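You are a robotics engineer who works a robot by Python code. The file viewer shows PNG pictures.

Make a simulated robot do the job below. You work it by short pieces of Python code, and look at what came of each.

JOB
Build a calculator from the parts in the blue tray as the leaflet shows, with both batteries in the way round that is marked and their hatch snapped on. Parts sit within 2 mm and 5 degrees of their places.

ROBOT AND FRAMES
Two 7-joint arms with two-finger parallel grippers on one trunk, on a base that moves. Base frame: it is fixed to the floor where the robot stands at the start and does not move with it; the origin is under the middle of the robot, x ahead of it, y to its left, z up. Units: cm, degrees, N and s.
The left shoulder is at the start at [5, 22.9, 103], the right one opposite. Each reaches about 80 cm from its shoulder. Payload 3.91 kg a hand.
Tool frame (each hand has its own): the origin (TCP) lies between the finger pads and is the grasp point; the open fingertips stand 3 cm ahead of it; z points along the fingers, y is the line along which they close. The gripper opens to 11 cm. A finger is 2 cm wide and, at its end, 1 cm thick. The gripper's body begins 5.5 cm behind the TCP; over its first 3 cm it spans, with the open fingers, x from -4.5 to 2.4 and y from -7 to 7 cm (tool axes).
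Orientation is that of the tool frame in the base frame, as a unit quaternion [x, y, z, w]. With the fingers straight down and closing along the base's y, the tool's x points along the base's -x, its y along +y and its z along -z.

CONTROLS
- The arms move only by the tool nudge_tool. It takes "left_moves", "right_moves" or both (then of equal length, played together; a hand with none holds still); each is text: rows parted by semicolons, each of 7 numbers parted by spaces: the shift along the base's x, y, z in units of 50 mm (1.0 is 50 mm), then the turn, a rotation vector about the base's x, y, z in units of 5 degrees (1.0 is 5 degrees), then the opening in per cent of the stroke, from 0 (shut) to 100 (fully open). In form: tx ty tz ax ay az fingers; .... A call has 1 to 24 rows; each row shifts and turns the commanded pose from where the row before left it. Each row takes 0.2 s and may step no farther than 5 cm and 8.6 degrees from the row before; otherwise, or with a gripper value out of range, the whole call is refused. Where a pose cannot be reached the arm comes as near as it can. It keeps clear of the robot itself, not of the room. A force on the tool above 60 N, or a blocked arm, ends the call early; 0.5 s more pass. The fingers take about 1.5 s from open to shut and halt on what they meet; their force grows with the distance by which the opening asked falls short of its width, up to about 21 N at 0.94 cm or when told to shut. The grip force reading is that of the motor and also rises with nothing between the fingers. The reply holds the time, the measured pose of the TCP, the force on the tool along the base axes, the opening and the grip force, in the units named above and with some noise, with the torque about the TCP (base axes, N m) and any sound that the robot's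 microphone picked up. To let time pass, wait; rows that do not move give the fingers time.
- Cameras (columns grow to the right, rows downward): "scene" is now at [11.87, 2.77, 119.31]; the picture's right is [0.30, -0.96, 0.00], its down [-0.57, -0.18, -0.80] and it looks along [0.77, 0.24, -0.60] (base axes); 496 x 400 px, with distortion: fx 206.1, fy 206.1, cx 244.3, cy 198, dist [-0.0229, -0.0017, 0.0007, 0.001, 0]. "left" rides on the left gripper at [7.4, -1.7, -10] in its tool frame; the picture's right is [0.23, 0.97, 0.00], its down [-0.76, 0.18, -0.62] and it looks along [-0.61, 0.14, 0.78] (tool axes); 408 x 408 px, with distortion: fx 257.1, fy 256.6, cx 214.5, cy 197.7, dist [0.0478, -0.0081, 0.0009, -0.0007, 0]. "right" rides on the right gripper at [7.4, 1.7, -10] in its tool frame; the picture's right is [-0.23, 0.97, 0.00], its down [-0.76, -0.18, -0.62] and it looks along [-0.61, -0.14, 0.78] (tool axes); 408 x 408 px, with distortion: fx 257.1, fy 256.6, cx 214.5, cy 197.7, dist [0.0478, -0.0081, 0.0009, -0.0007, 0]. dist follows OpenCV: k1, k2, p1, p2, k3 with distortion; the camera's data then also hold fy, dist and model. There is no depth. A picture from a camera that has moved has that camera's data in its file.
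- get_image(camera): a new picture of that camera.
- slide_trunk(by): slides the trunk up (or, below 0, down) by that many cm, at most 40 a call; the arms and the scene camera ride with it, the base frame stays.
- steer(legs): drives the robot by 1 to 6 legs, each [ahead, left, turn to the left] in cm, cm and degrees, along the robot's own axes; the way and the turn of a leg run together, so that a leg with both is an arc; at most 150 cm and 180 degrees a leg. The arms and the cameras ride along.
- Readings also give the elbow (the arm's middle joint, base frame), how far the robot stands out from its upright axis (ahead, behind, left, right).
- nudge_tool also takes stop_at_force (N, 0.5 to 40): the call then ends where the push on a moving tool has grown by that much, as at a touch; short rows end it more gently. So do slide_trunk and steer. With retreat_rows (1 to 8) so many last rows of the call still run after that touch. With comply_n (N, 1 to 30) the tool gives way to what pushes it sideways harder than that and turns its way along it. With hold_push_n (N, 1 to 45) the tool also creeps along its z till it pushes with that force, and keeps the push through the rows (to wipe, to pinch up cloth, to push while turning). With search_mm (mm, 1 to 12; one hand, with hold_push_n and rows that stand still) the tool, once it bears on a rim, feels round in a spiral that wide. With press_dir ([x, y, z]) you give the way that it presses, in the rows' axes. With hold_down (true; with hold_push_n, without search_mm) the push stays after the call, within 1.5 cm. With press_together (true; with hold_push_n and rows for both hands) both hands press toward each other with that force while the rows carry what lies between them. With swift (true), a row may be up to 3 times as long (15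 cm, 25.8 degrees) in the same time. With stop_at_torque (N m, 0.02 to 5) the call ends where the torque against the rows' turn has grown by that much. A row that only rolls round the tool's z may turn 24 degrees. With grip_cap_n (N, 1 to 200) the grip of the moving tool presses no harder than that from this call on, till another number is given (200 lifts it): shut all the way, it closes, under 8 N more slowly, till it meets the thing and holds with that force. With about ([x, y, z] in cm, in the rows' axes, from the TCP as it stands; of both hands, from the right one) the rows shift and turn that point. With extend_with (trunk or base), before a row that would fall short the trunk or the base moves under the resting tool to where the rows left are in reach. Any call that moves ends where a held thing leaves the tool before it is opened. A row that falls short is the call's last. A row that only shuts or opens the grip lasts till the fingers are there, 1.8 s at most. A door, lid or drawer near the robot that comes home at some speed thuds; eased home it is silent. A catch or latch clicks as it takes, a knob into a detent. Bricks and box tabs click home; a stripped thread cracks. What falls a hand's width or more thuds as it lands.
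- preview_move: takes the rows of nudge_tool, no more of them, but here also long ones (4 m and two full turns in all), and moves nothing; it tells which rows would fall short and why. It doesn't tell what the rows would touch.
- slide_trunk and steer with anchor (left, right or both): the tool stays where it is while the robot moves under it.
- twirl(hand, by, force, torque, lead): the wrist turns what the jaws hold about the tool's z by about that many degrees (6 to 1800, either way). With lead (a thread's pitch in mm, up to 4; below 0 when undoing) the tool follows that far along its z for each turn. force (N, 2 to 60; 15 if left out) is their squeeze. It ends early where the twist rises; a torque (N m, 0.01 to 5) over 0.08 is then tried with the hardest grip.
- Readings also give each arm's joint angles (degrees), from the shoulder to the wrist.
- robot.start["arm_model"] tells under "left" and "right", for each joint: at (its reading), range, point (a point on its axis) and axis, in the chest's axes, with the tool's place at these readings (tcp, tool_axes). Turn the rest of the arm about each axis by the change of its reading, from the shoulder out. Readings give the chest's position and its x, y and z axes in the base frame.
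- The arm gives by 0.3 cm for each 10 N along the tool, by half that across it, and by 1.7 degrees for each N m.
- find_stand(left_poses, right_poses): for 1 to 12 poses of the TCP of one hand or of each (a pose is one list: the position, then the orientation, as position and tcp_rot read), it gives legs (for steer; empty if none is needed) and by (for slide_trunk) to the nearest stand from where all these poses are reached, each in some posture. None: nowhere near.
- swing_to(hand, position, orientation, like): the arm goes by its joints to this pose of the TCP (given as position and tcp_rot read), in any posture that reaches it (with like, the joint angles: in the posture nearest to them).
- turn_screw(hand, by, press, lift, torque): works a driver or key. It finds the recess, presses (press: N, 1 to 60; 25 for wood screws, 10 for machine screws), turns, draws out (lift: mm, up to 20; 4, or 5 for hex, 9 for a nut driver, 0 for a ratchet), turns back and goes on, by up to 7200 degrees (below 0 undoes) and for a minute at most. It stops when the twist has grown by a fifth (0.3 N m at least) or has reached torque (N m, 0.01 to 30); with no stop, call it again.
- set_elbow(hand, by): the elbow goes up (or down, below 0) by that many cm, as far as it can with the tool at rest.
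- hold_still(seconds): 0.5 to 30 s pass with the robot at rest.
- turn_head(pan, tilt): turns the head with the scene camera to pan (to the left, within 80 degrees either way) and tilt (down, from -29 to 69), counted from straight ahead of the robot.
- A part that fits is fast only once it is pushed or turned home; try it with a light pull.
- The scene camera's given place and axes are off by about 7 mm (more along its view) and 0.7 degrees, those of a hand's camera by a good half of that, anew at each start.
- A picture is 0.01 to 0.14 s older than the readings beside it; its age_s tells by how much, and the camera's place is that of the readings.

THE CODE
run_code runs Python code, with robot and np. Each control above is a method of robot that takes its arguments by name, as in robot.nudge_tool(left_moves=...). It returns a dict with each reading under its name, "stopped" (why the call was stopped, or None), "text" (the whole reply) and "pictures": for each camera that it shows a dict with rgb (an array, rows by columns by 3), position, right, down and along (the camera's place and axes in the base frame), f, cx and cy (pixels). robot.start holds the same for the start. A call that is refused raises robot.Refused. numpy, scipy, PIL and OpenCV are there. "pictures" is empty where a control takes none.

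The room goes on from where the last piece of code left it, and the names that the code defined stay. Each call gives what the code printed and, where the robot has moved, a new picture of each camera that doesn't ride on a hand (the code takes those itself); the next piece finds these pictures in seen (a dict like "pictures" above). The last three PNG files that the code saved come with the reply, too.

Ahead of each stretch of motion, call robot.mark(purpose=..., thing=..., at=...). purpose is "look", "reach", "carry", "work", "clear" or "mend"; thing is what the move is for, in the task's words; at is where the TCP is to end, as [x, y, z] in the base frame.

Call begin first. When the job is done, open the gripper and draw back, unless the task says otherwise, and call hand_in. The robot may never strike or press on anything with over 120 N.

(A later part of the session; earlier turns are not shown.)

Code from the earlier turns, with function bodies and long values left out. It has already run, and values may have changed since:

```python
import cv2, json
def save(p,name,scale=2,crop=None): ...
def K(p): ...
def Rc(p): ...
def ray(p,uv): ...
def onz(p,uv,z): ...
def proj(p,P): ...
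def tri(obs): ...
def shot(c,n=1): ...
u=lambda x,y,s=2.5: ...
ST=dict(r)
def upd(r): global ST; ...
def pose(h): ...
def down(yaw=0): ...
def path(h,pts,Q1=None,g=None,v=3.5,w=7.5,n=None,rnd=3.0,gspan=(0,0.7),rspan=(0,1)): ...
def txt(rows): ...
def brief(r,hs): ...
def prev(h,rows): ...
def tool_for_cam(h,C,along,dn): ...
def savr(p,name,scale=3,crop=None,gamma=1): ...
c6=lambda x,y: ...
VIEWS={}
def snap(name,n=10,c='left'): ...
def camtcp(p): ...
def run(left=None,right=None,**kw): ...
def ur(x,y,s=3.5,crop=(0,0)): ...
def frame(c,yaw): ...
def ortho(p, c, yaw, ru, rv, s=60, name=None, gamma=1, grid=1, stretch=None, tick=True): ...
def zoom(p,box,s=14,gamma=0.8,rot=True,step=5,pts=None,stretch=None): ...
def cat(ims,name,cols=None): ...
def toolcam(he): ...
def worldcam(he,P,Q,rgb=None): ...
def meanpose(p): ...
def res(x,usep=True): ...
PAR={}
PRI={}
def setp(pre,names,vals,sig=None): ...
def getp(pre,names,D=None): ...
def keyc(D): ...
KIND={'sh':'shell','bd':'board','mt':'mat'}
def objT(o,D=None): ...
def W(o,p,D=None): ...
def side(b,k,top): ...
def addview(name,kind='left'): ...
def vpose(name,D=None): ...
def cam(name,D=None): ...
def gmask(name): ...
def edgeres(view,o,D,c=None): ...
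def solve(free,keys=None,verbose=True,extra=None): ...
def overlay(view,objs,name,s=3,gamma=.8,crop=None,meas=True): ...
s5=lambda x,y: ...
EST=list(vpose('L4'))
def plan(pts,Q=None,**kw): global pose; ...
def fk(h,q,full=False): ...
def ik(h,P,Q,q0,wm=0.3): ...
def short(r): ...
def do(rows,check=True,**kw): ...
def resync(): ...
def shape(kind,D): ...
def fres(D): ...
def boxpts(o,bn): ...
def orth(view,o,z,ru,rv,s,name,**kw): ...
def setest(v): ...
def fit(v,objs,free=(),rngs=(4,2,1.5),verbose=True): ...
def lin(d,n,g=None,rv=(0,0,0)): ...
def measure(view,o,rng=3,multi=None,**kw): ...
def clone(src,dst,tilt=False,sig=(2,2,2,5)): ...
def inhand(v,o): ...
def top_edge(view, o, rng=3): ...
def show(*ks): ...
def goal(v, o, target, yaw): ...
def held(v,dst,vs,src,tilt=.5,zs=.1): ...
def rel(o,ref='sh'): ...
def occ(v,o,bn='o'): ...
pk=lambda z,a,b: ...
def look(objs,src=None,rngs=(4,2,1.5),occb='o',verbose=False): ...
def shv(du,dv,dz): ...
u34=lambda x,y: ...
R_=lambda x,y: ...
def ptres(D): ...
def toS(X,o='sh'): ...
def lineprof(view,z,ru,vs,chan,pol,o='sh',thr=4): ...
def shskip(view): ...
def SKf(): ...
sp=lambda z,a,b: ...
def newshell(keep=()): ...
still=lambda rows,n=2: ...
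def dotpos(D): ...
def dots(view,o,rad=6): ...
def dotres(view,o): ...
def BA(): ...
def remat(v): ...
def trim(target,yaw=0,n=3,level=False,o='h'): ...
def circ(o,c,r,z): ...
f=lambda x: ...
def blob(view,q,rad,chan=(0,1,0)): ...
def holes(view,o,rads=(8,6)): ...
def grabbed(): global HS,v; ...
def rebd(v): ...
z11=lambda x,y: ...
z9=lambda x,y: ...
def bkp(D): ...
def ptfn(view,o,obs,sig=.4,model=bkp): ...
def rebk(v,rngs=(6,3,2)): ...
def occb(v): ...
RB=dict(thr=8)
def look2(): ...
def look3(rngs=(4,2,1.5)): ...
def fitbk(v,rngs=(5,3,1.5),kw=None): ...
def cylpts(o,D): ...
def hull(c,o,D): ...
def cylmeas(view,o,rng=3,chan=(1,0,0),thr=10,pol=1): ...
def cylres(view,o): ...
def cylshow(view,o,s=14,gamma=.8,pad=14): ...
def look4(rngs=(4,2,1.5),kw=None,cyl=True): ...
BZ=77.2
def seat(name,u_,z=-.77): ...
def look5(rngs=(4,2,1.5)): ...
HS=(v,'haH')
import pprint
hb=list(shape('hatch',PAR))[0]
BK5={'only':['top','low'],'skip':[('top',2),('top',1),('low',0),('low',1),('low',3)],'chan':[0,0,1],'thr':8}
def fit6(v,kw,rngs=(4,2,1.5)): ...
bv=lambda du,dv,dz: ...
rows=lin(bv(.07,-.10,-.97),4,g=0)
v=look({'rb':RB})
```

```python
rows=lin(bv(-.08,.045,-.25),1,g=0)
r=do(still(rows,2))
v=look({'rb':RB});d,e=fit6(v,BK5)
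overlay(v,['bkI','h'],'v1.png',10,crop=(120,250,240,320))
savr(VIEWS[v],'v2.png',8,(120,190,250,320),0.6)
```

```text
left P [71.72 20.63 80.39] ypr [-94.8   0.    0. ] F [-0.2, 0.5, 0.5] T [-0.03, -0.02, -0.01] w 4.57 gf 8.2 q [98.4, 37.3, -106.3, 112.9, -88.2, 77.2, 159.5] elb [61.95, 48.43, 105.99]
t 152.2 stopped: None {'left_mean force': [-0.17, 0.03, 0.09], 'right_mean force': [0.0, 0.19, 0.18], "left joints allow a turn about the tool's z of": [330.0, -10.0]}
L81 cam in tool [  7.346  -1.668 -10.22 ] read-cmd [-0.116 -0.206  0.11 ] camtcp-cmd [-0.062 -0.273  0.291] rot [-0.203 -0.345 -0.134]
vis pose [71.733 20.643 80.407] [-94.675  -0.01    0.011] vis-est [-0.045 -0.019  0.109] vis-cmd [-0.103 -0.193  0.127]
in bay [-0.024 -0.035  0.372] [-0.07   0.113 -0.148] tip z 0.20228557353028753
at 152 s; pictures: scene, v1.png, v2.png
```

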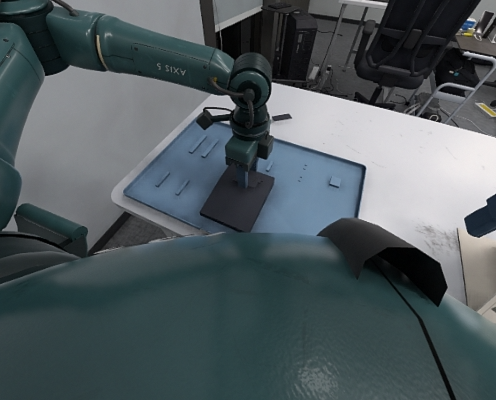

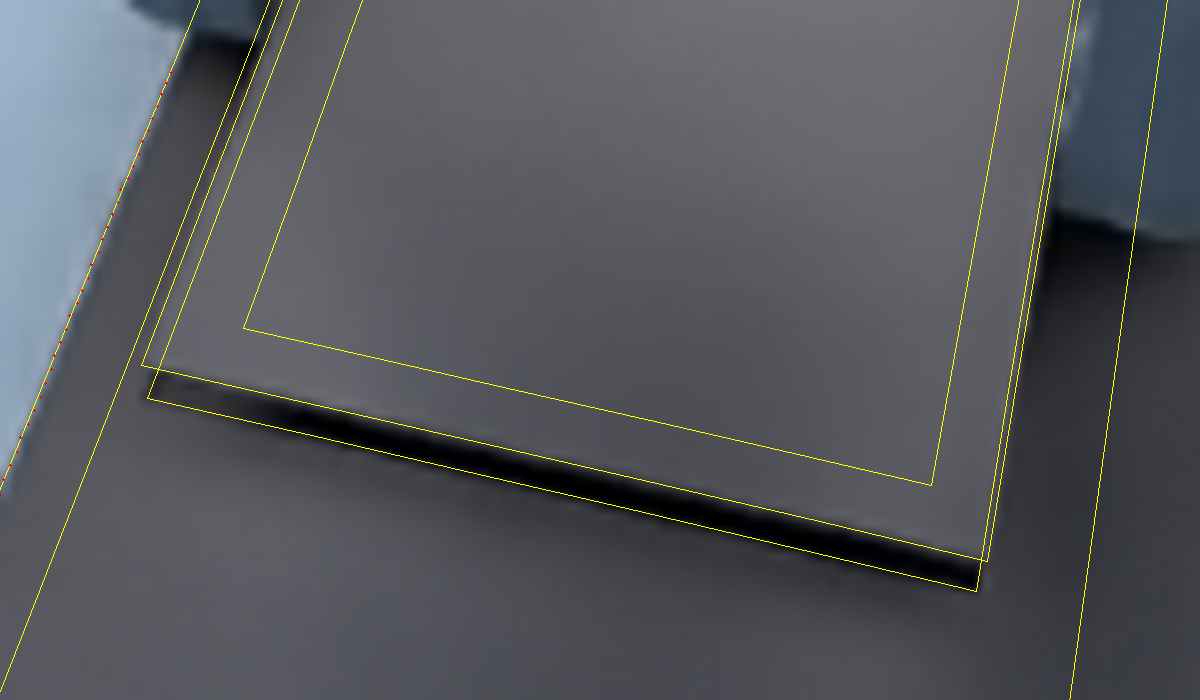

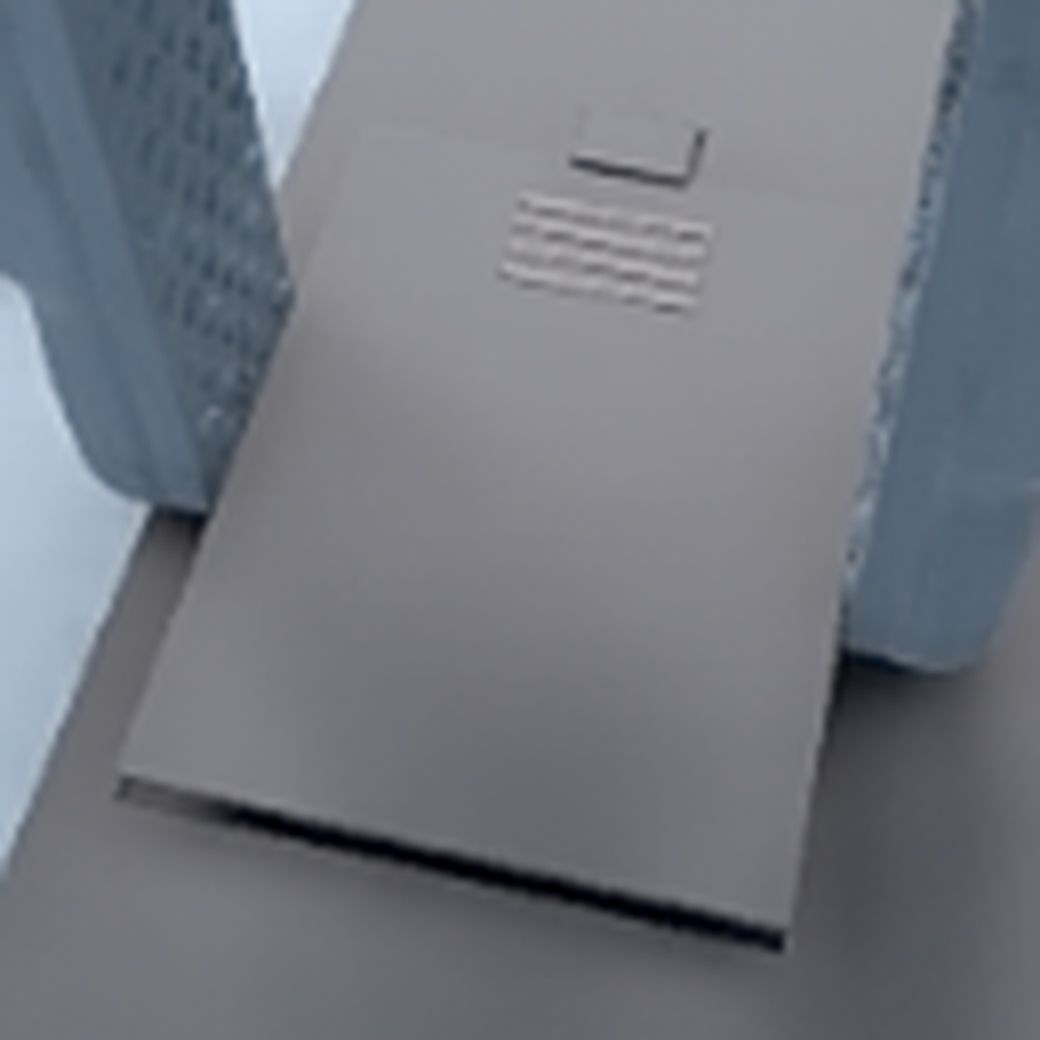

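```python
rows=lin(bv(.02,.04,-.16),1,g=0)
r=do(still(rows,2))
v=look({'rb':RB});d,e=fit6(v,BK5)
overlay(v,['bkI','h'],'v1.png',10,crop=(120,250,240,320))
savr(VIEWS[v],'v2.png',8,(120,190,250,320),0.6)
```

```text
left P [71.86 20.71 80.17] ypr [-94.6   0.    0. ] F [0.2, 0.2, 0.1] T [-0.01, 0.02, -0.03] w 4.57 gf 8.4 q [98.3, 37.5, -106.4, 112.9, -88.3, 77.1, 159.3] elb [61.85, 48.28, 106.26]
t 152.9 stopped: None {'left_mean force': [-0.22, 0.34, 0.06], 'right_mean force': [0.05, -0.21, 0.4], "left joints allow a turn about the tool's z of": [330.0, -10.0]}
L82 cam in tool [  7.314  -1.735 -10.13 ] read-cmd [ 0.001 -0.164  0.05 ] camtcp-cmd [-0.047 -0.246  0.128] rot [-0.125 -0.234 -0.077]
vis pose [71.825 20.743 80.246] [-94.586  -0.003   0.019] vis-est [ 0.056  0.064 -0.004] vis-cmd [-0.035 -0.131  0.126]
in bay [0.027 0.093 0.259] [-0.018  0.154 -0.108] tip z 0.0897049802147194
at 153 s; pictures: scene, v1.png, v2.png
```

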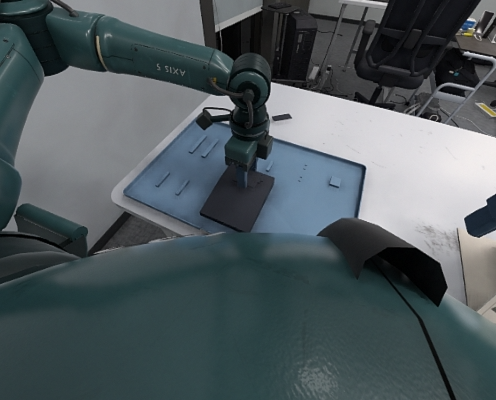

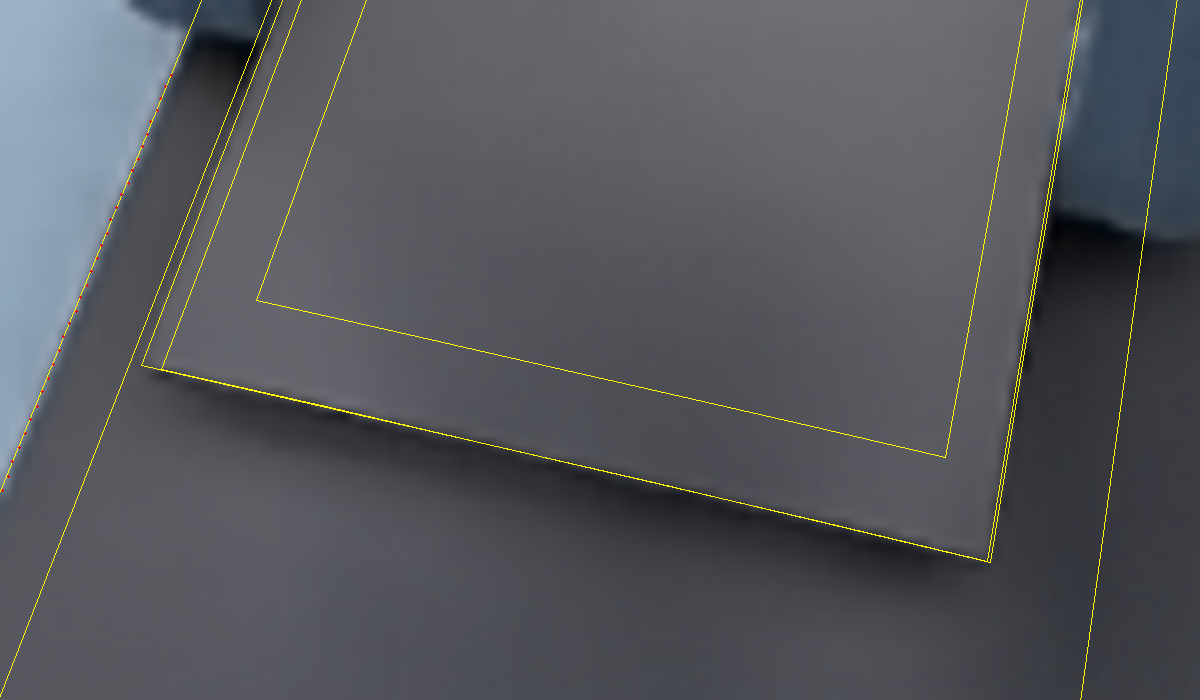

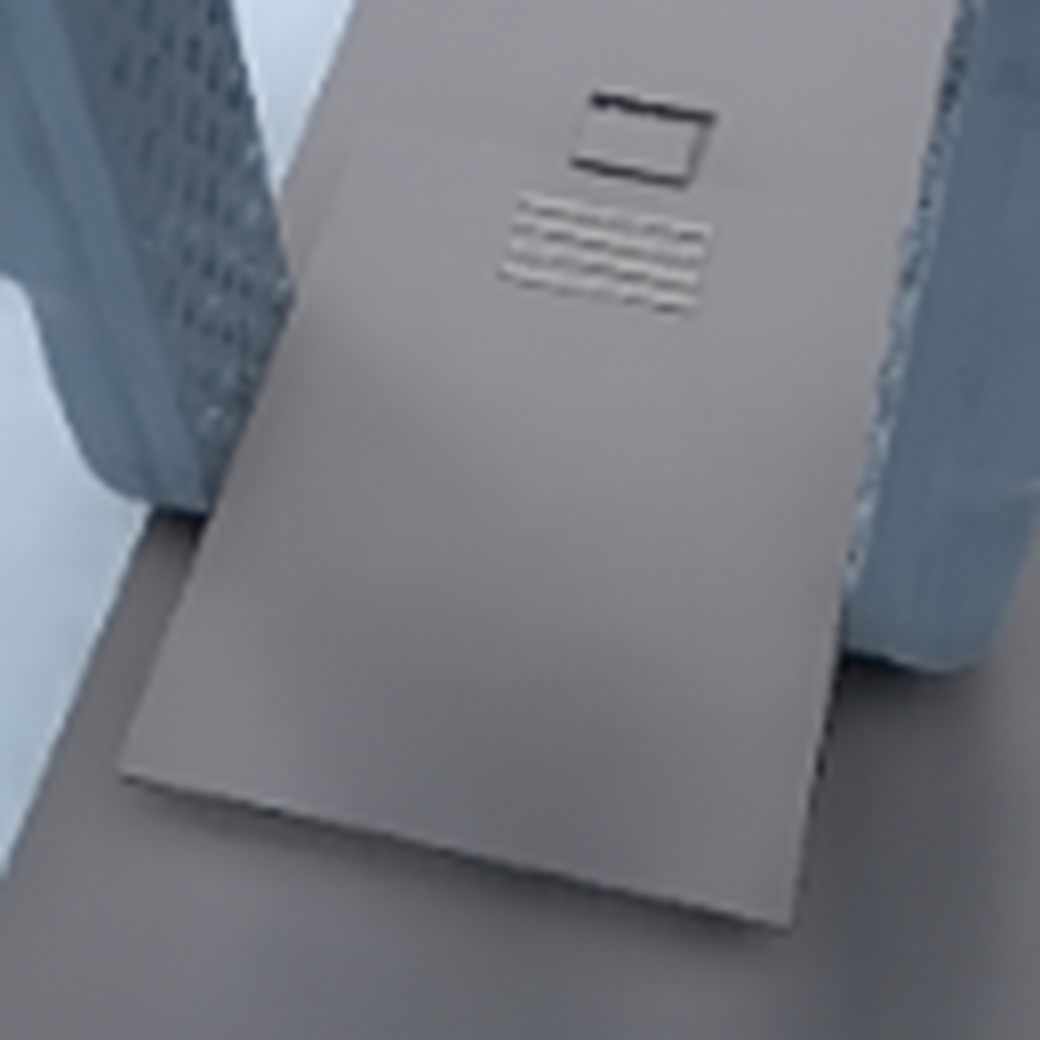

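```python
rows=lin(bv(-.015,-.055,-.04),1,g=0)
r=do(still(rows,1))
v=look({'rb':RB});d,e=fit6(v,BK5)
overlay(v,['bkI','h'],'v1.png',10,crop=(120,250,240,320))
savr(VIEWS[v],'v2.png',8,(120,190,250,320),0.6)
```

```text
left P [71.89 20.82 80.1 ] ypr [-94.6   0.    0. ] F [-0.1, 0.5, -0.8] T [-0.03, 0.02, -0.02] w 4.57 gf 8.3 q [98.2, 37.5, -106.5, 112.8, -88.4, 77.0, 159.3] elb [61.86, 48.27, 106.07]
t 153.4 stopped: None {"left joints allow a turn about the tool's z of": [330.0, -10.0]}
L83 cam in tool [  7.392  -1.882 -10.04 ] read-cmd [ 0.05  -0.001  0.02 ] camtcp-cmd [-0.131  0.003  0.013] rot [-0.146 -0.306 -0.127]
vis pose [71.809 20.776 80.162] [-94.663  -0.006   0.075] vis-est [ 0.021  0.067 -0.096] vis-cmd [-0.03  -0.045  0.081]
in bay [0.003 0.137 0.184] [-0.163  0.097 -0.099] tip z 0.014406281267482779
at 153 s; pictures: scene, v1.png, v2.png
```

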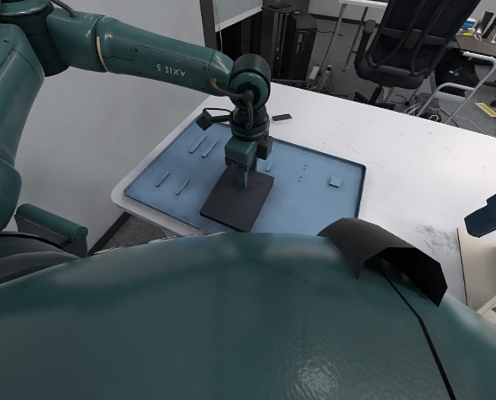

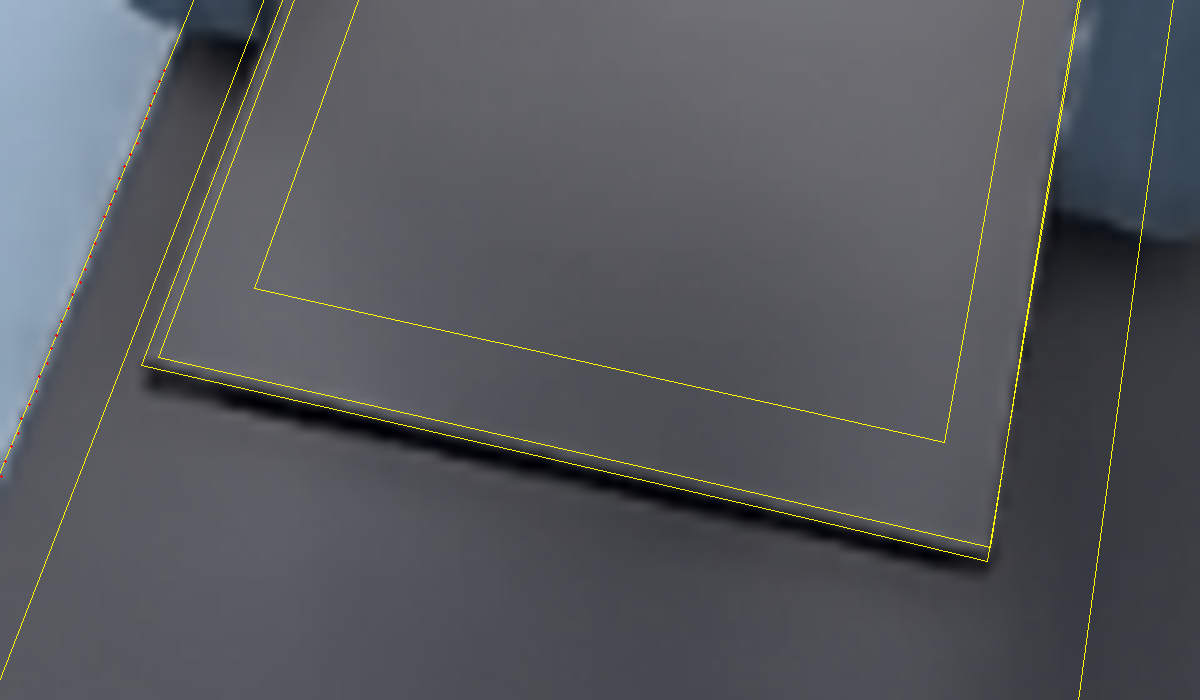

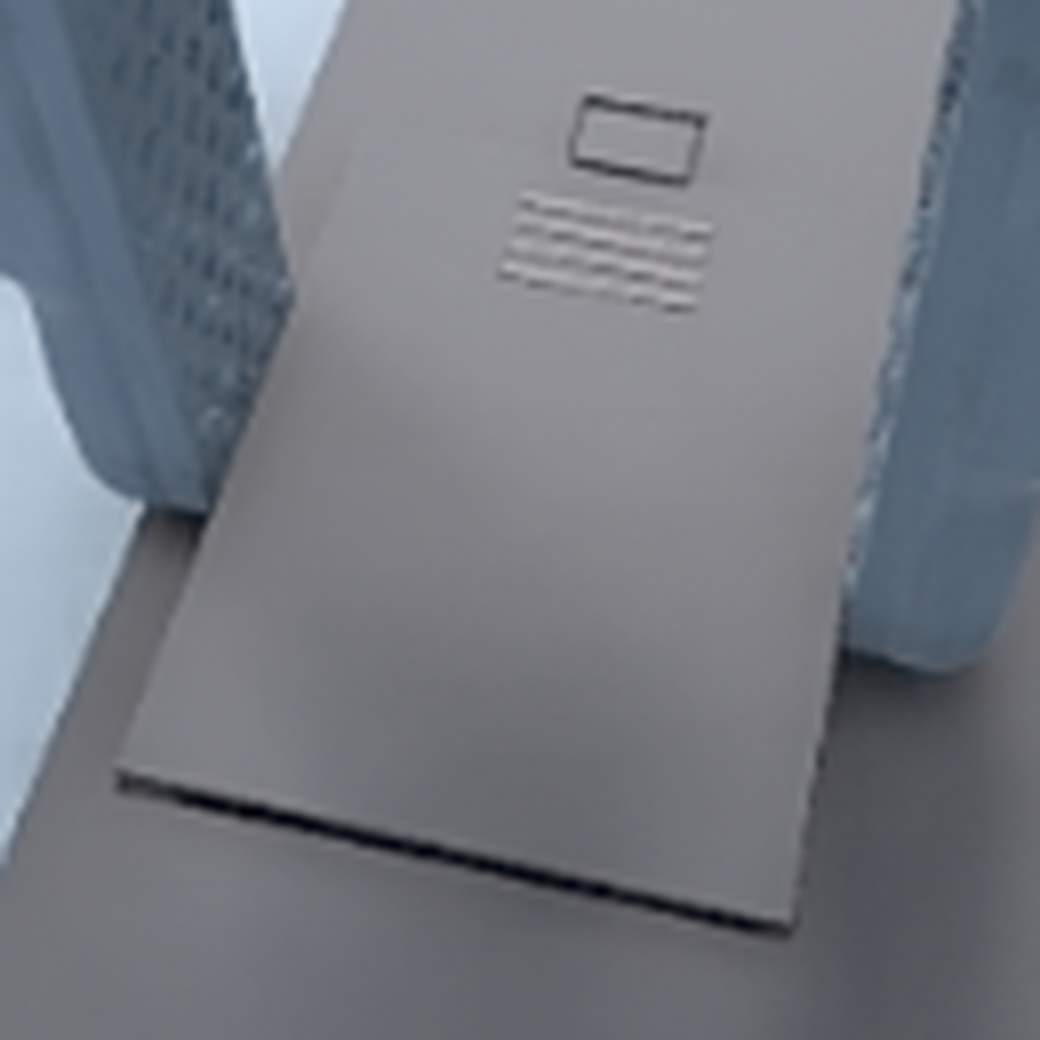

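```python
old=getp('bkI','x y z yaw');print(old)
PRI['bkI.pitch']=(0,.05);PRI['bkI.roll']=(0,.05);PRI['bkI.z']=(BZ,.03)
print({k:PRI[k] for k in PRI if k.startswith('bkI')})
def fit7(v,kw,rngs=(5,3,2,1.5)):
    held(v,'h',*HS);occ(v,'h',hb)
    for g in rngs:
        measure(v,'bkI',g,**kw);measure(v,'rb',min(g,3),**RB);solve([v,'bkI'],[(v,'bkI'),(v,'rb')],verbose=False)
    show('bkI');setest(v);held(v,'h',*HS);d,e=rel('h','bkI');print('in bay',d,e,'tip z',toS(EST[0],'bkI')[2]-3);return d,e
d,e=fit7(v,BK5)
overlay(v,['bkI','h'],'v1.png',10,crop=(120,250,240,320))
overlay(v,['bkI','rb','h'],'v2.png',3.4,crop=(0,140,408,408))
```

```text
[71.772 20.824 77.208 -4.814]
{'bkI.x': (71.79414480289255, 1), 'bkI.y': (20.704880704249835, 1), 'bkI.z': (77.2, 0.03), 'bkI.yaw': (-4.747606393941902, 5), 'bkI.pitch': (0, 0.05), 'bkI.roll': (0, 0.05)}
bkI {'x': 71.794, 'y': 20.705, 'z': 77.189, 'yaw': -4.342, 'pitch': -0.005, 'roll': 0.0}
in bay [-0.005  0.227  0.167] [-0.515  0.045 -0.132] tip z -0.003021340355144897
at 153 s; pictures: v1.png, v2.png
```

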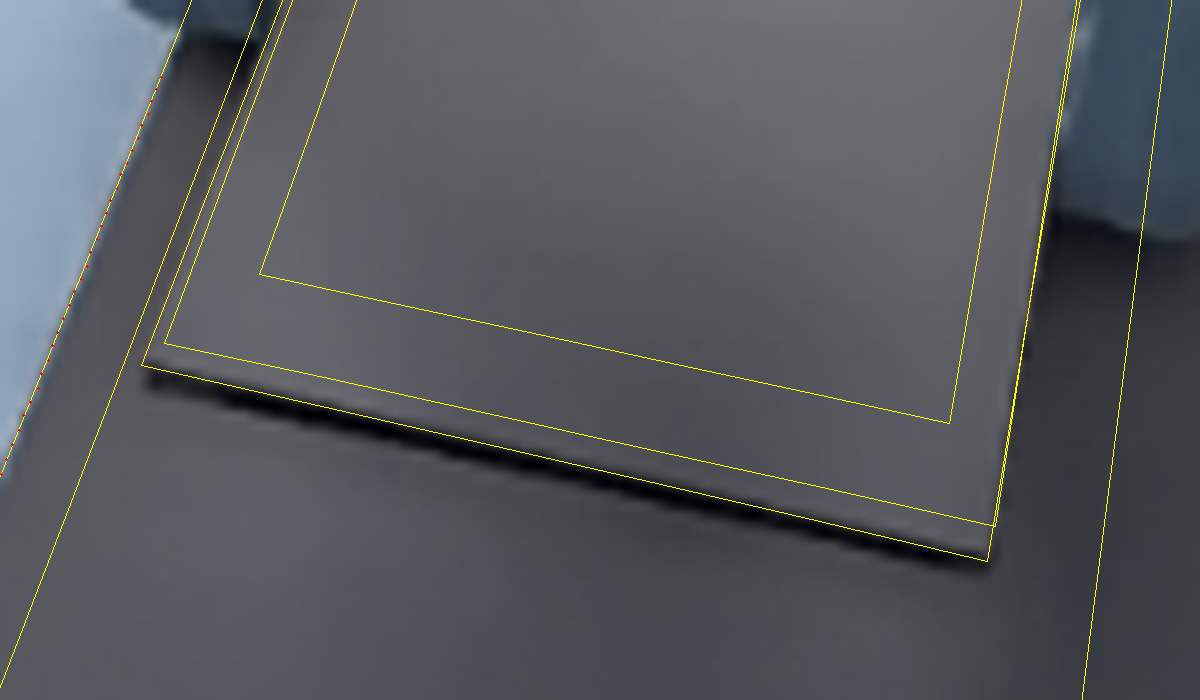

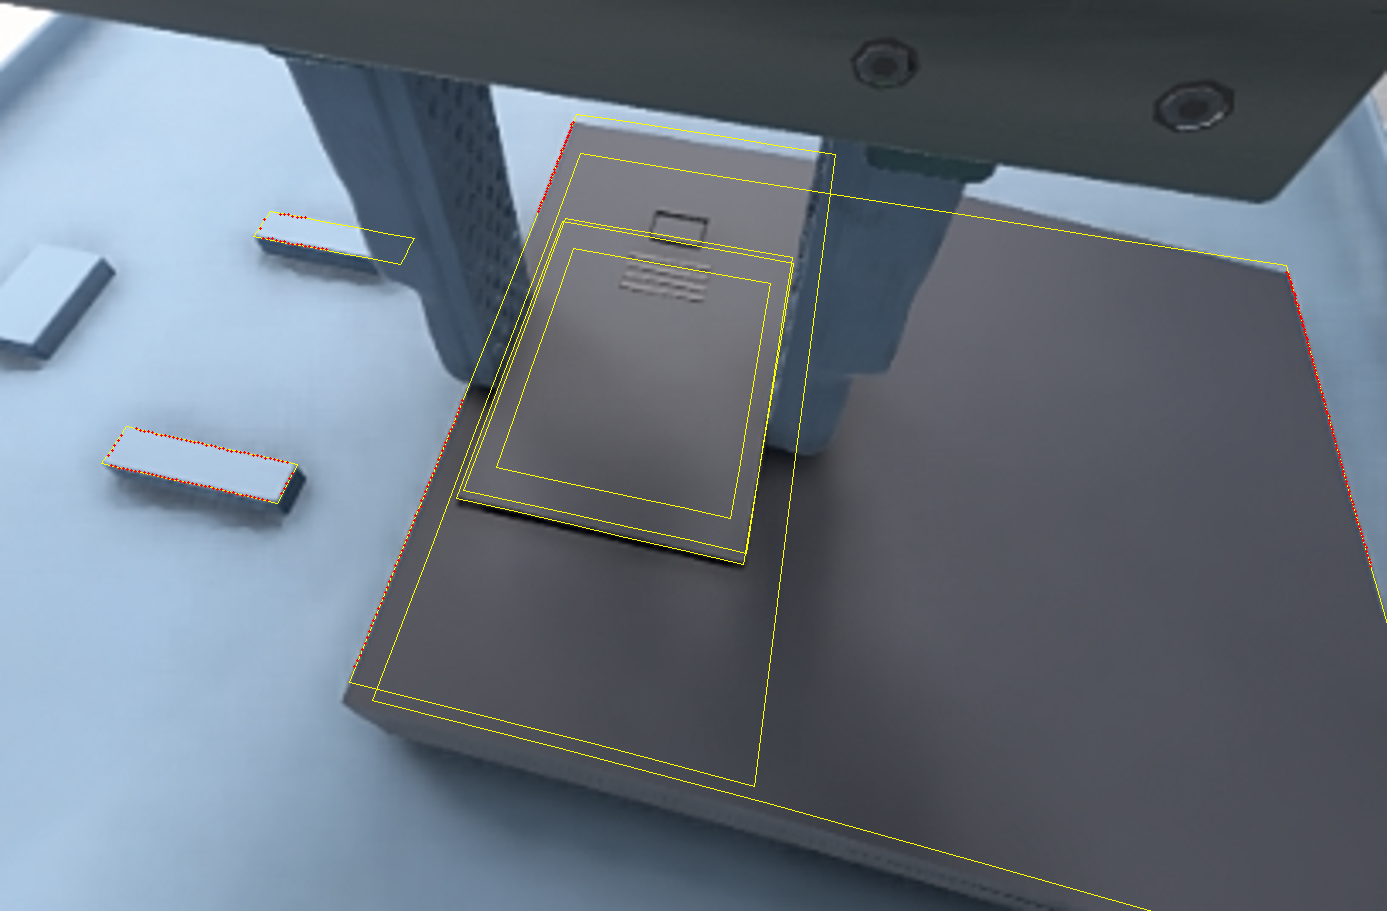

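```python
setp('bkI','x y z yaw',[71.79,20.97,77.2,-4.4],[1,1,.03,5])
m=gmask(v).copy()
q=proj(cam(v),W('bkI',[[2.7,-5.87,0],[-2.0,-5.87,0]])).round().astype(int)
m=m.astype(np.uint8);cv2.line(m,tuple(map(int,q[0])),tuple(map(int,q[1])),0,5)
BK6=dict(BK5,mask=m)
d,e=fit7(v,BK6,rngs=(2,1.5,1.5))
overlay(v,['bkI','h'],'v1.png',10,crop=(120,250,240,320))
overlay(v,['bkI','rb','h'],'v2.png',3.4,crop=(0,140,408,408))
```

```text
bkI {'x': 71.813, 'y': 20.962, 'z': 77.189, 'yaw': -4.345, 'pitch': -0.005, 'roll': -0.0}
in bay [-0.004 -0.031  0.167] [-0.512  0.046 -0.129] tip z -0.0030885923330066234
at 153 s; pictures: v1.png, v2.png
```

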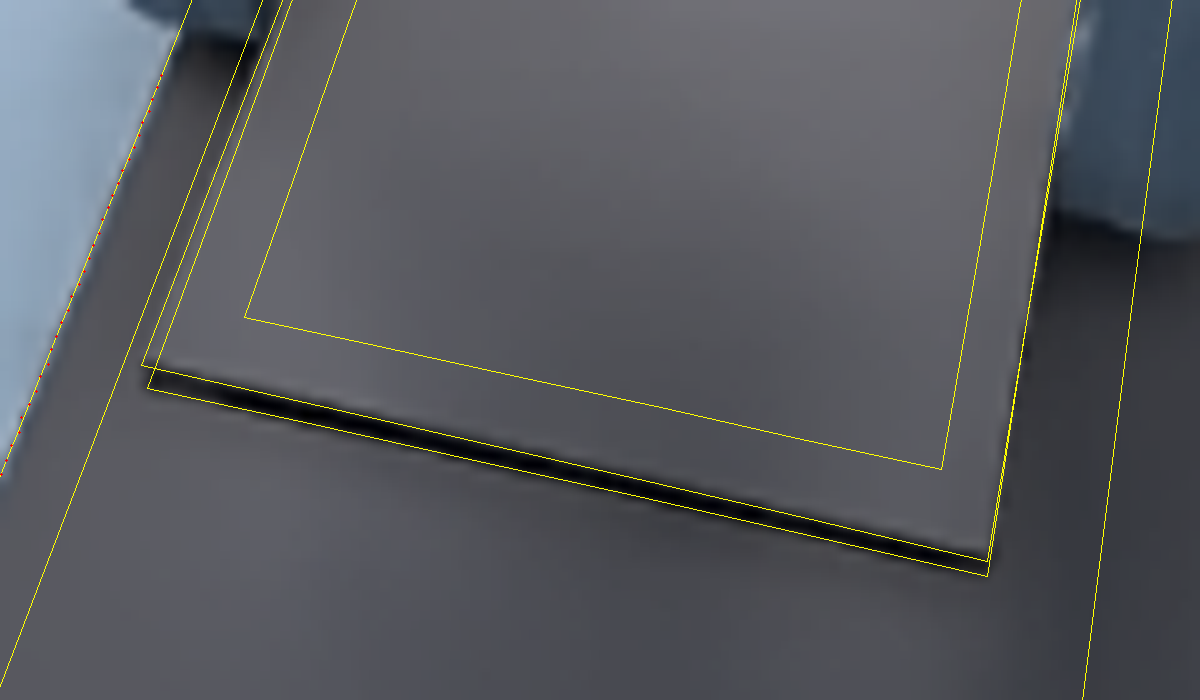

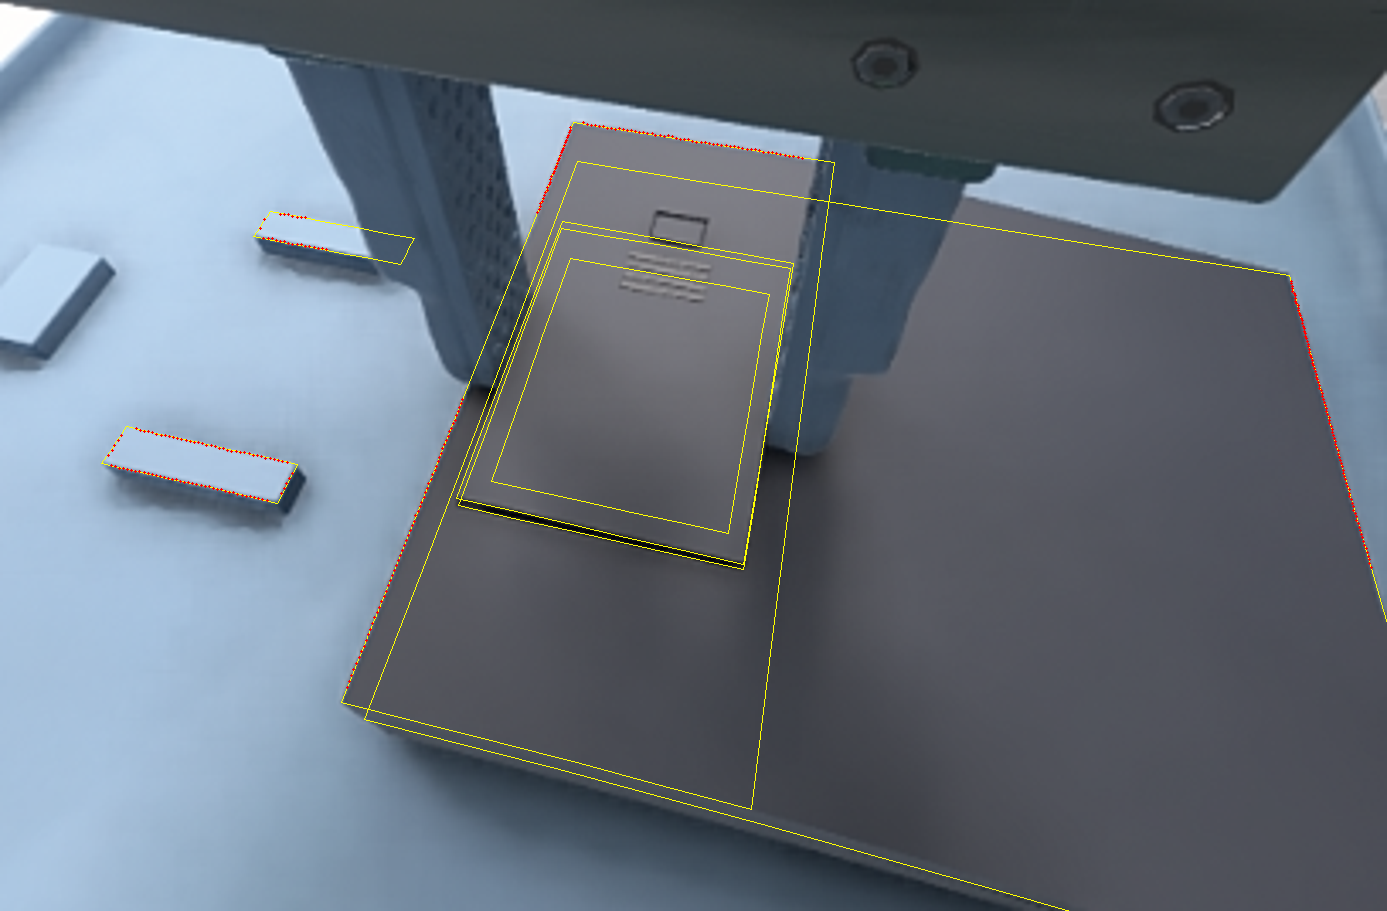

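```python
robot.mark(purpose='clear',thing='hatch',at=[71.8,20.8,81.0])
rows=[[0]*6+[48]]+lin([0,0,.9],2,g=48)
r=do(rows)
v=look({'rb':RB})
def farmask(v):
    m=gmask(v).copy().astype(np.uint8);q=proj(cam(v),W('bkI',[[2.7,-5.87,0],[-1.5,-5.87,0]])).round().astype(int);cv2.line(m,tuple(map(int,q[0])),tuple(map(int,q[1])),0,5);return m
def fit8(v,rngs=(3,2,1.5),fm=True):
    VIEWS[v]['occ']=[]
    for g in rngs:
        measure(v,'bkI',g,**(dict(BK5,mask=farmask(v)) if fm else BK5));measure(v,'rb',g,**RB);solve([v,'bkI'],[(v,'bkI'),(v,'rb')],verbose=False)
    show('bkI');setest(v);print('tip in bay',toS(EST[0],'bkI')-[0,0,3])
fit8(v)
overlay(v,['bkI'],'v1.png',8,crop=(120,190,250,320))
savr(VIEWS[v],'v2.png',8,(120,190,250,320),0.6)
```

```text
left P [71.79 20.67 81.05] ypr [-94.6   0.    0. ] F [0.5, -0.1, -0.5] T [0.02, 0.0, -0.01] w 5.24 gf 0.1 q [99.0, 37.5, -105.7, 113.1, -87.4, 77.9, 159.4] elb [61.86, 47.93, 105.98]
t 154.7 stopped: None {"left joints allow a turn about the tool's z of": [330.0, -10.0]}
L84 cam in tool [  7.351  -1.768 -10.04 ] read-cmd [-0.05  -0.151  0.07 ] camtcp-cmd [-0.094 -0.199  0.067] rot [-0.159 -0.432 -0.088]
vis pose [71.755 20.633 81.01 ] [-94.625   0.005   0.062] vis-est [-0.047 -0.149 -0.075] vis-cmd [-0.084 -0.188  0.03 ]
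bkI {'x': 71.817, 'y': 20.953, 'z': 77.189, 'yaw': -4.317, 'pitch': -0.004, 'roll': -0.002}
tip in bay [-0.042 -0.321  0.845]
at 155 s; pictures: scene, v1.png, v2.png
```

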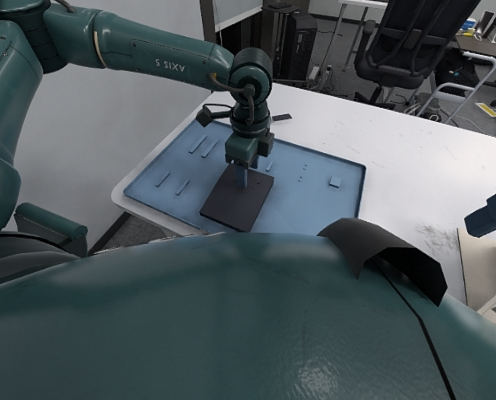

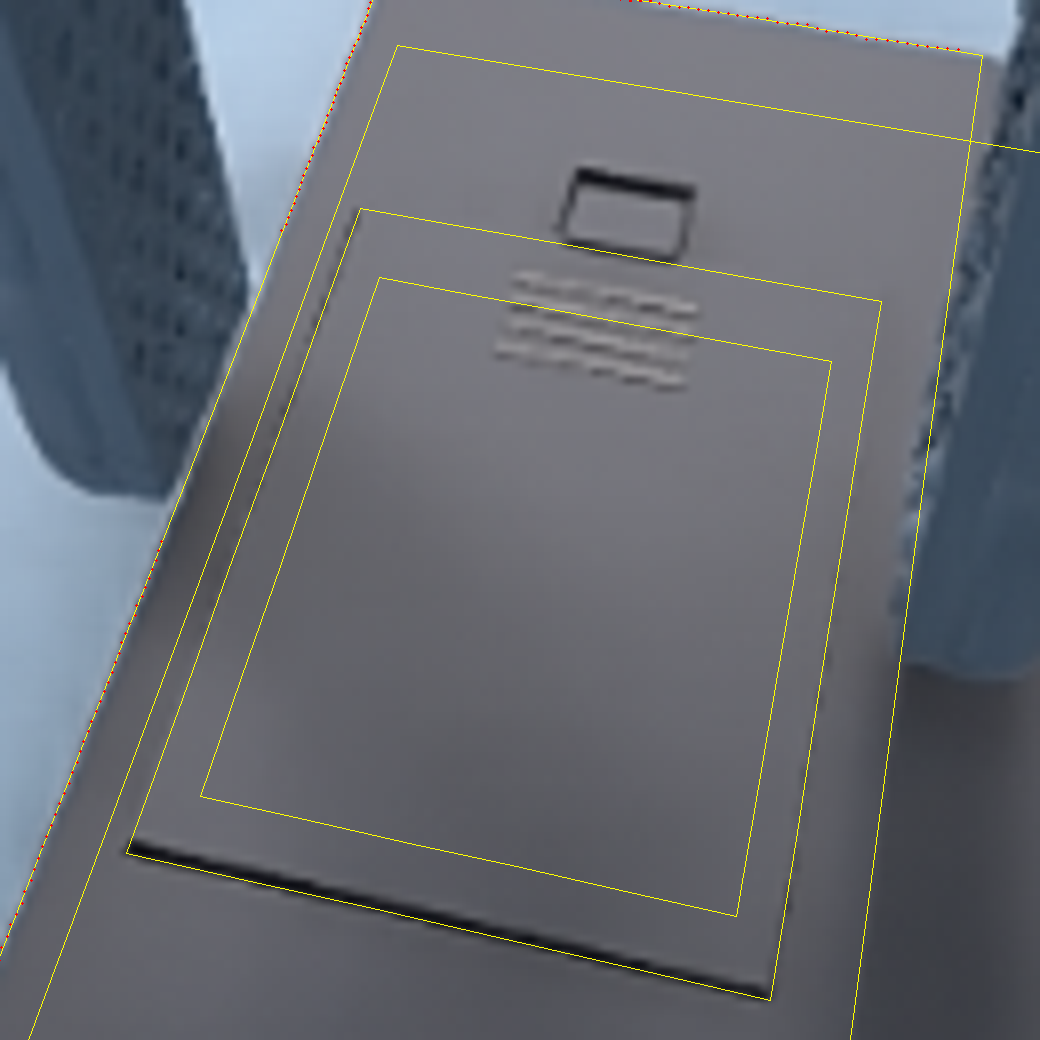

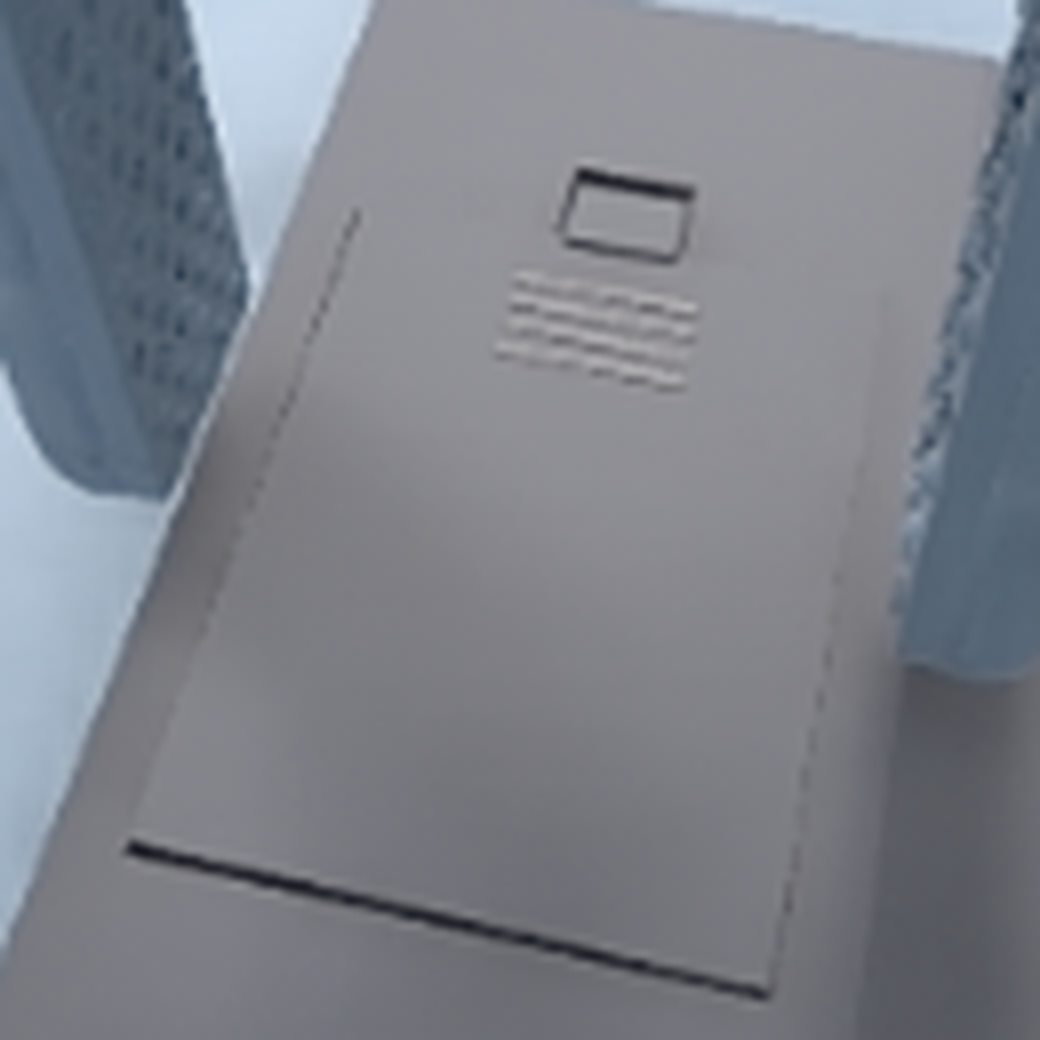

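```python
robot.mark(purpose='work',thing='hatch',at=[71.82,20.95,80.2])
rows=lin(bv(.02,.14,-.05),1,g=30)+lin(bv(.02,.14,-.05),1,g=10)+[[0]*6+[0]]
r=do(rows,grip_cap_n=12)
print(ST['left_grip_width'])
assert ST['left_grip_width']<0.5
rows=lin([0,0,-.5],2,g=0)+lin([0,0,-1.0],8,g=0)
r=do(rows,stop_at_force=18)
print(r['text'])
v=look({'rb':RB});fit8(v)
savr(VIEWS[v],'v2.png',8,(120,190,250,320),0.6)
```

```text
left P [71.92 20.97 80.89] ypr [-94.6   0.    0. ] F [-0.1, -0.5, -1.1] T [-0.03, -0.01, -0.01] w 0.01 gf 11.9 q [98.8, 38.0, -105.9, 113.0, -87.7, 77.7, 158.9] elb [61.6, 48.69, 106.13]
t 157.1 stopped: None {"left joints allow a turn about the tool's z of": [330.0, -10.0]}
0.01
left P [71.85 20.87 80.08] ypr [-94.6   0.1   0.2] F [-1.3, 0.8, 13.1] T [0.06, 0.09, 0.01] w 0.01 gf 16.8 q [97.8, 37.7, -106.3, 112.8, -88.9, 77.0, 159.3] elb [61.78, 48.28, 105.87]
t 159.3 stopped: None {"left joints allow a turn about the tool's z of": [330.0, -10.0], 'heard': 'snap'}
clock: 159.3
left_position: [71.85, 20.87, 80.08]
left_tcp_rot: [0.735, 0.678, 0.002, 0.001]
left_force: [-1.3, 0.8, 13.1]
left_torque: [0.06, 0.09, 0.01]
left_grip_width: 0.01
left_gripper_force: 16.8
left_joint angles: [97.8, 37.7, -106.3, 112.8, -88.9, 77.0, 159.3]
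left_elbow: [61.78, 48.28, 105.87]
right_position: [57.42, -13.25, 100.17]
right_tcp_rot: [-0.003, 1.0, 0.0, 0.001]
right_force: [0.3, 0.1, 0.1]
right_torque: [0.03, 0.0, 0.0]
right_grip_width: 11.02
right_gripper_force: 0.1
right_joint angles: [117.0, 61.5, -78.2, 135.8, -54.8, 104.1, -100.0]
right_elbow: [51.0, -41.06, 110.48]
left joints allow a turn about the tool's z of: [330.0, -10.0]
trunk travel left (down, up): [-24.9, 25.4]
robot x, y, heading: [31.16, 7.89, 0.2]
stands out: [46.2, 29.5, 46.8, 55.3]
chest position: [31.27, 7.97, 102.77]
chest axes: [[1.0, 0.0031, 0.0011], [-0.0031, 1.0, 0.0002], [-0.0011, -0.0002, 1.0]]
head pan, tilt: [20.0, 55.9]
heard: snap
L85 cam in tool [  7.324  -1.762 -10.076] read-cmd [-0.051 -0.227  0.7  ] camtcp-cmd [-0.109 -0.32   0.743] rot [-0.194 -0.53  -0.02 ]
vis pose [71.816 20.844 80.106] [-94.584   0.044   0.277] vis-est [ 0.004 -0.068  0.673] vis-cmd [-0.085 -0.253  0.726]
bkI {'x': 71.814, 'y': 20.97, 'z': 77.193, 'yaw': -4.307, 'pitch': -0.003, 'roll': -0.0}
tip in bay [ 0.008 -0.122 -0.075]
at 159 s; pictures: scene, v2.png
```

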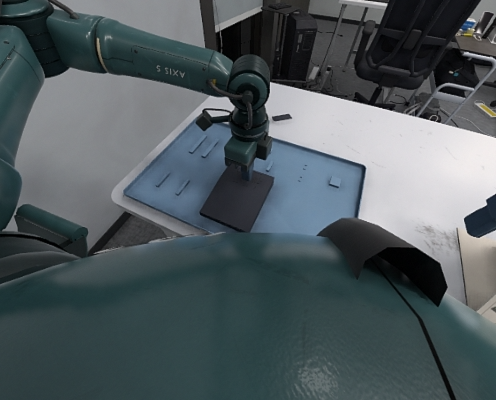

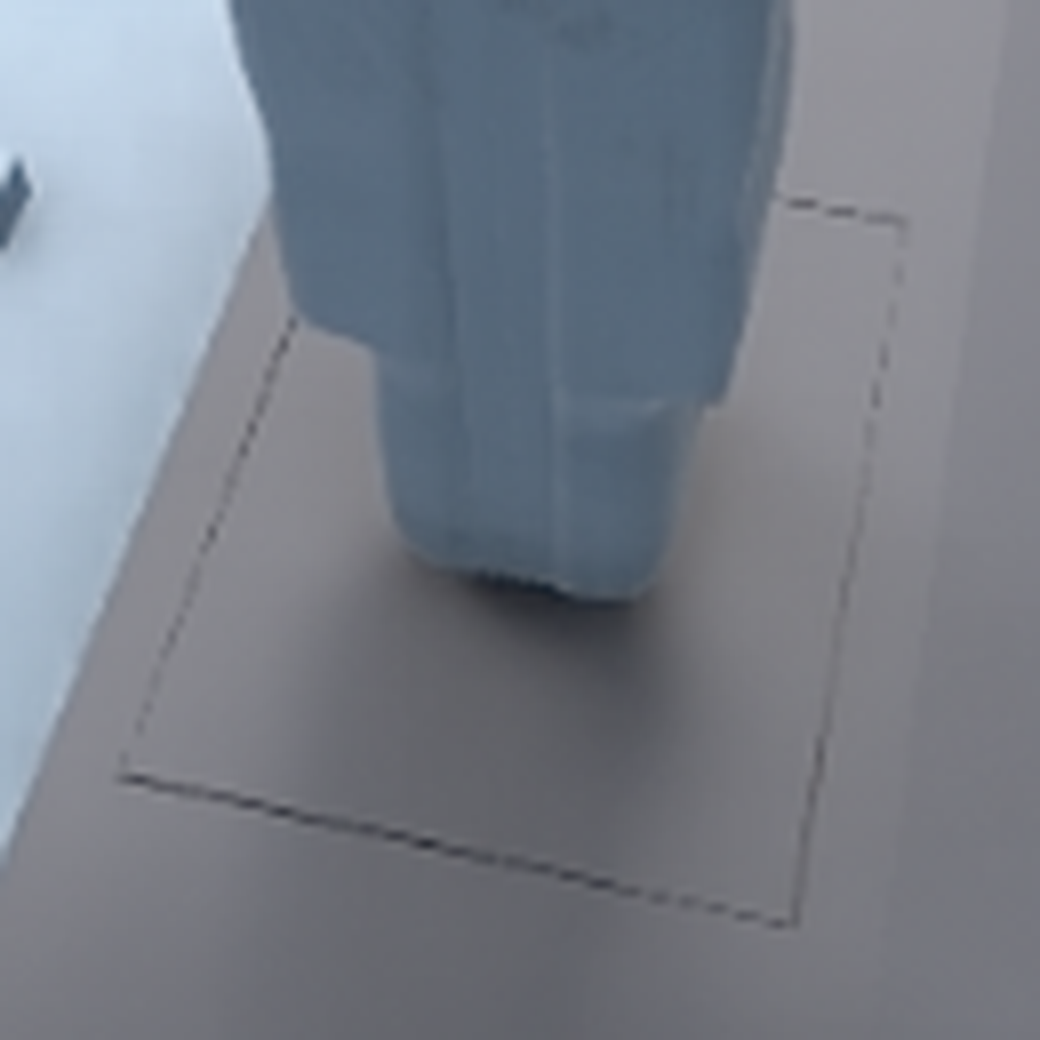

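```python
robot.mark(purpose='clear',thing='calculator',at=[70.8,20.8,92])
EST[0]=EST[0]-[0,0,.65]
rows=plan([[71.82,20.85,85],[70.8,20.8,92]],None,g=100,v=2.5,gspan=(0.25,1))
print(np.round(rows,2))
r=do(still(rows,2),grip_cap_n=200)
v=look({'rb':RB});fit8(v,fm=False)
savr(VIEWS[v],'v1.png',3.4,(0,140,408,408),0.7)
q=407-proj(cam(v),W('bkI',[[0,0,0]]))[0];q=q.astype(int)
savr(VIEWS[v],'v2.png',10,(q[0]-50,q[1]-50,q[0]+50,min(408,q[1]+50)),0.6)
```

```text
[[  0.     0.     0.19   0.     0.     0.     0.  ]
 [  0.     0.     0.37   0.     0.     0.     4.76]
 [ -0.01  -0.     0.47   0.     0.     0.    23.81]
 [ -0.04  -0.     0.46   0.     0.     0.    42.86]
 [ -0.06  -0.     0.46   0.     0.     0.    61.9 ]
 [ -0.05  -0.     0.37   0.     0.     0.    80.95]
 [ -0.03  -0.     0.18   0.     0.     0.   100.  ]]
left P [70.93 20.81 92.01] ypr [-94.8  -0.1   0.1] F [-0.5, -0.2, -0.9] T [-0.02, 0.01, 0.02] w 10.99 gf 0.0 q [109.8, 39.0, -97.6, 113.1, -74.0, 88.4, 158.0] elb [60.1, 49.18, 111.4]
t 161.2 stopped: None {'left_mean force': [-0.01, 0.31, 0.08], 'right_mean force': [0.33, 0.03, -0.09], "left joints allow a turn about the tool's z of": [330.0, -10.0]}
L86 cam in tool [  7.494  -1.767 -10.103] read-cmd [ 0.042 -0.24   0.098] camtcp-cmd [-0.    -0.149  0.158] rot [-0.278 -0.325 -0.075]
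vis pose [70.927 20.812 92.024] [-94.719  -0.132   0.086] vis-est [0.127 0.012 0.024] vis-cmd [ 0.039 -0.238  0.112]
bkI {'x': 71.801, 'y': 20.969, 'z': 77.207, 'yaw': -4.397, 'pitch': 0.003, 'roll': 0.001}
tip in bay [-0.856 -0.225 11.791]
at 161 s; pictures: scene, v1.png, v2.png
```

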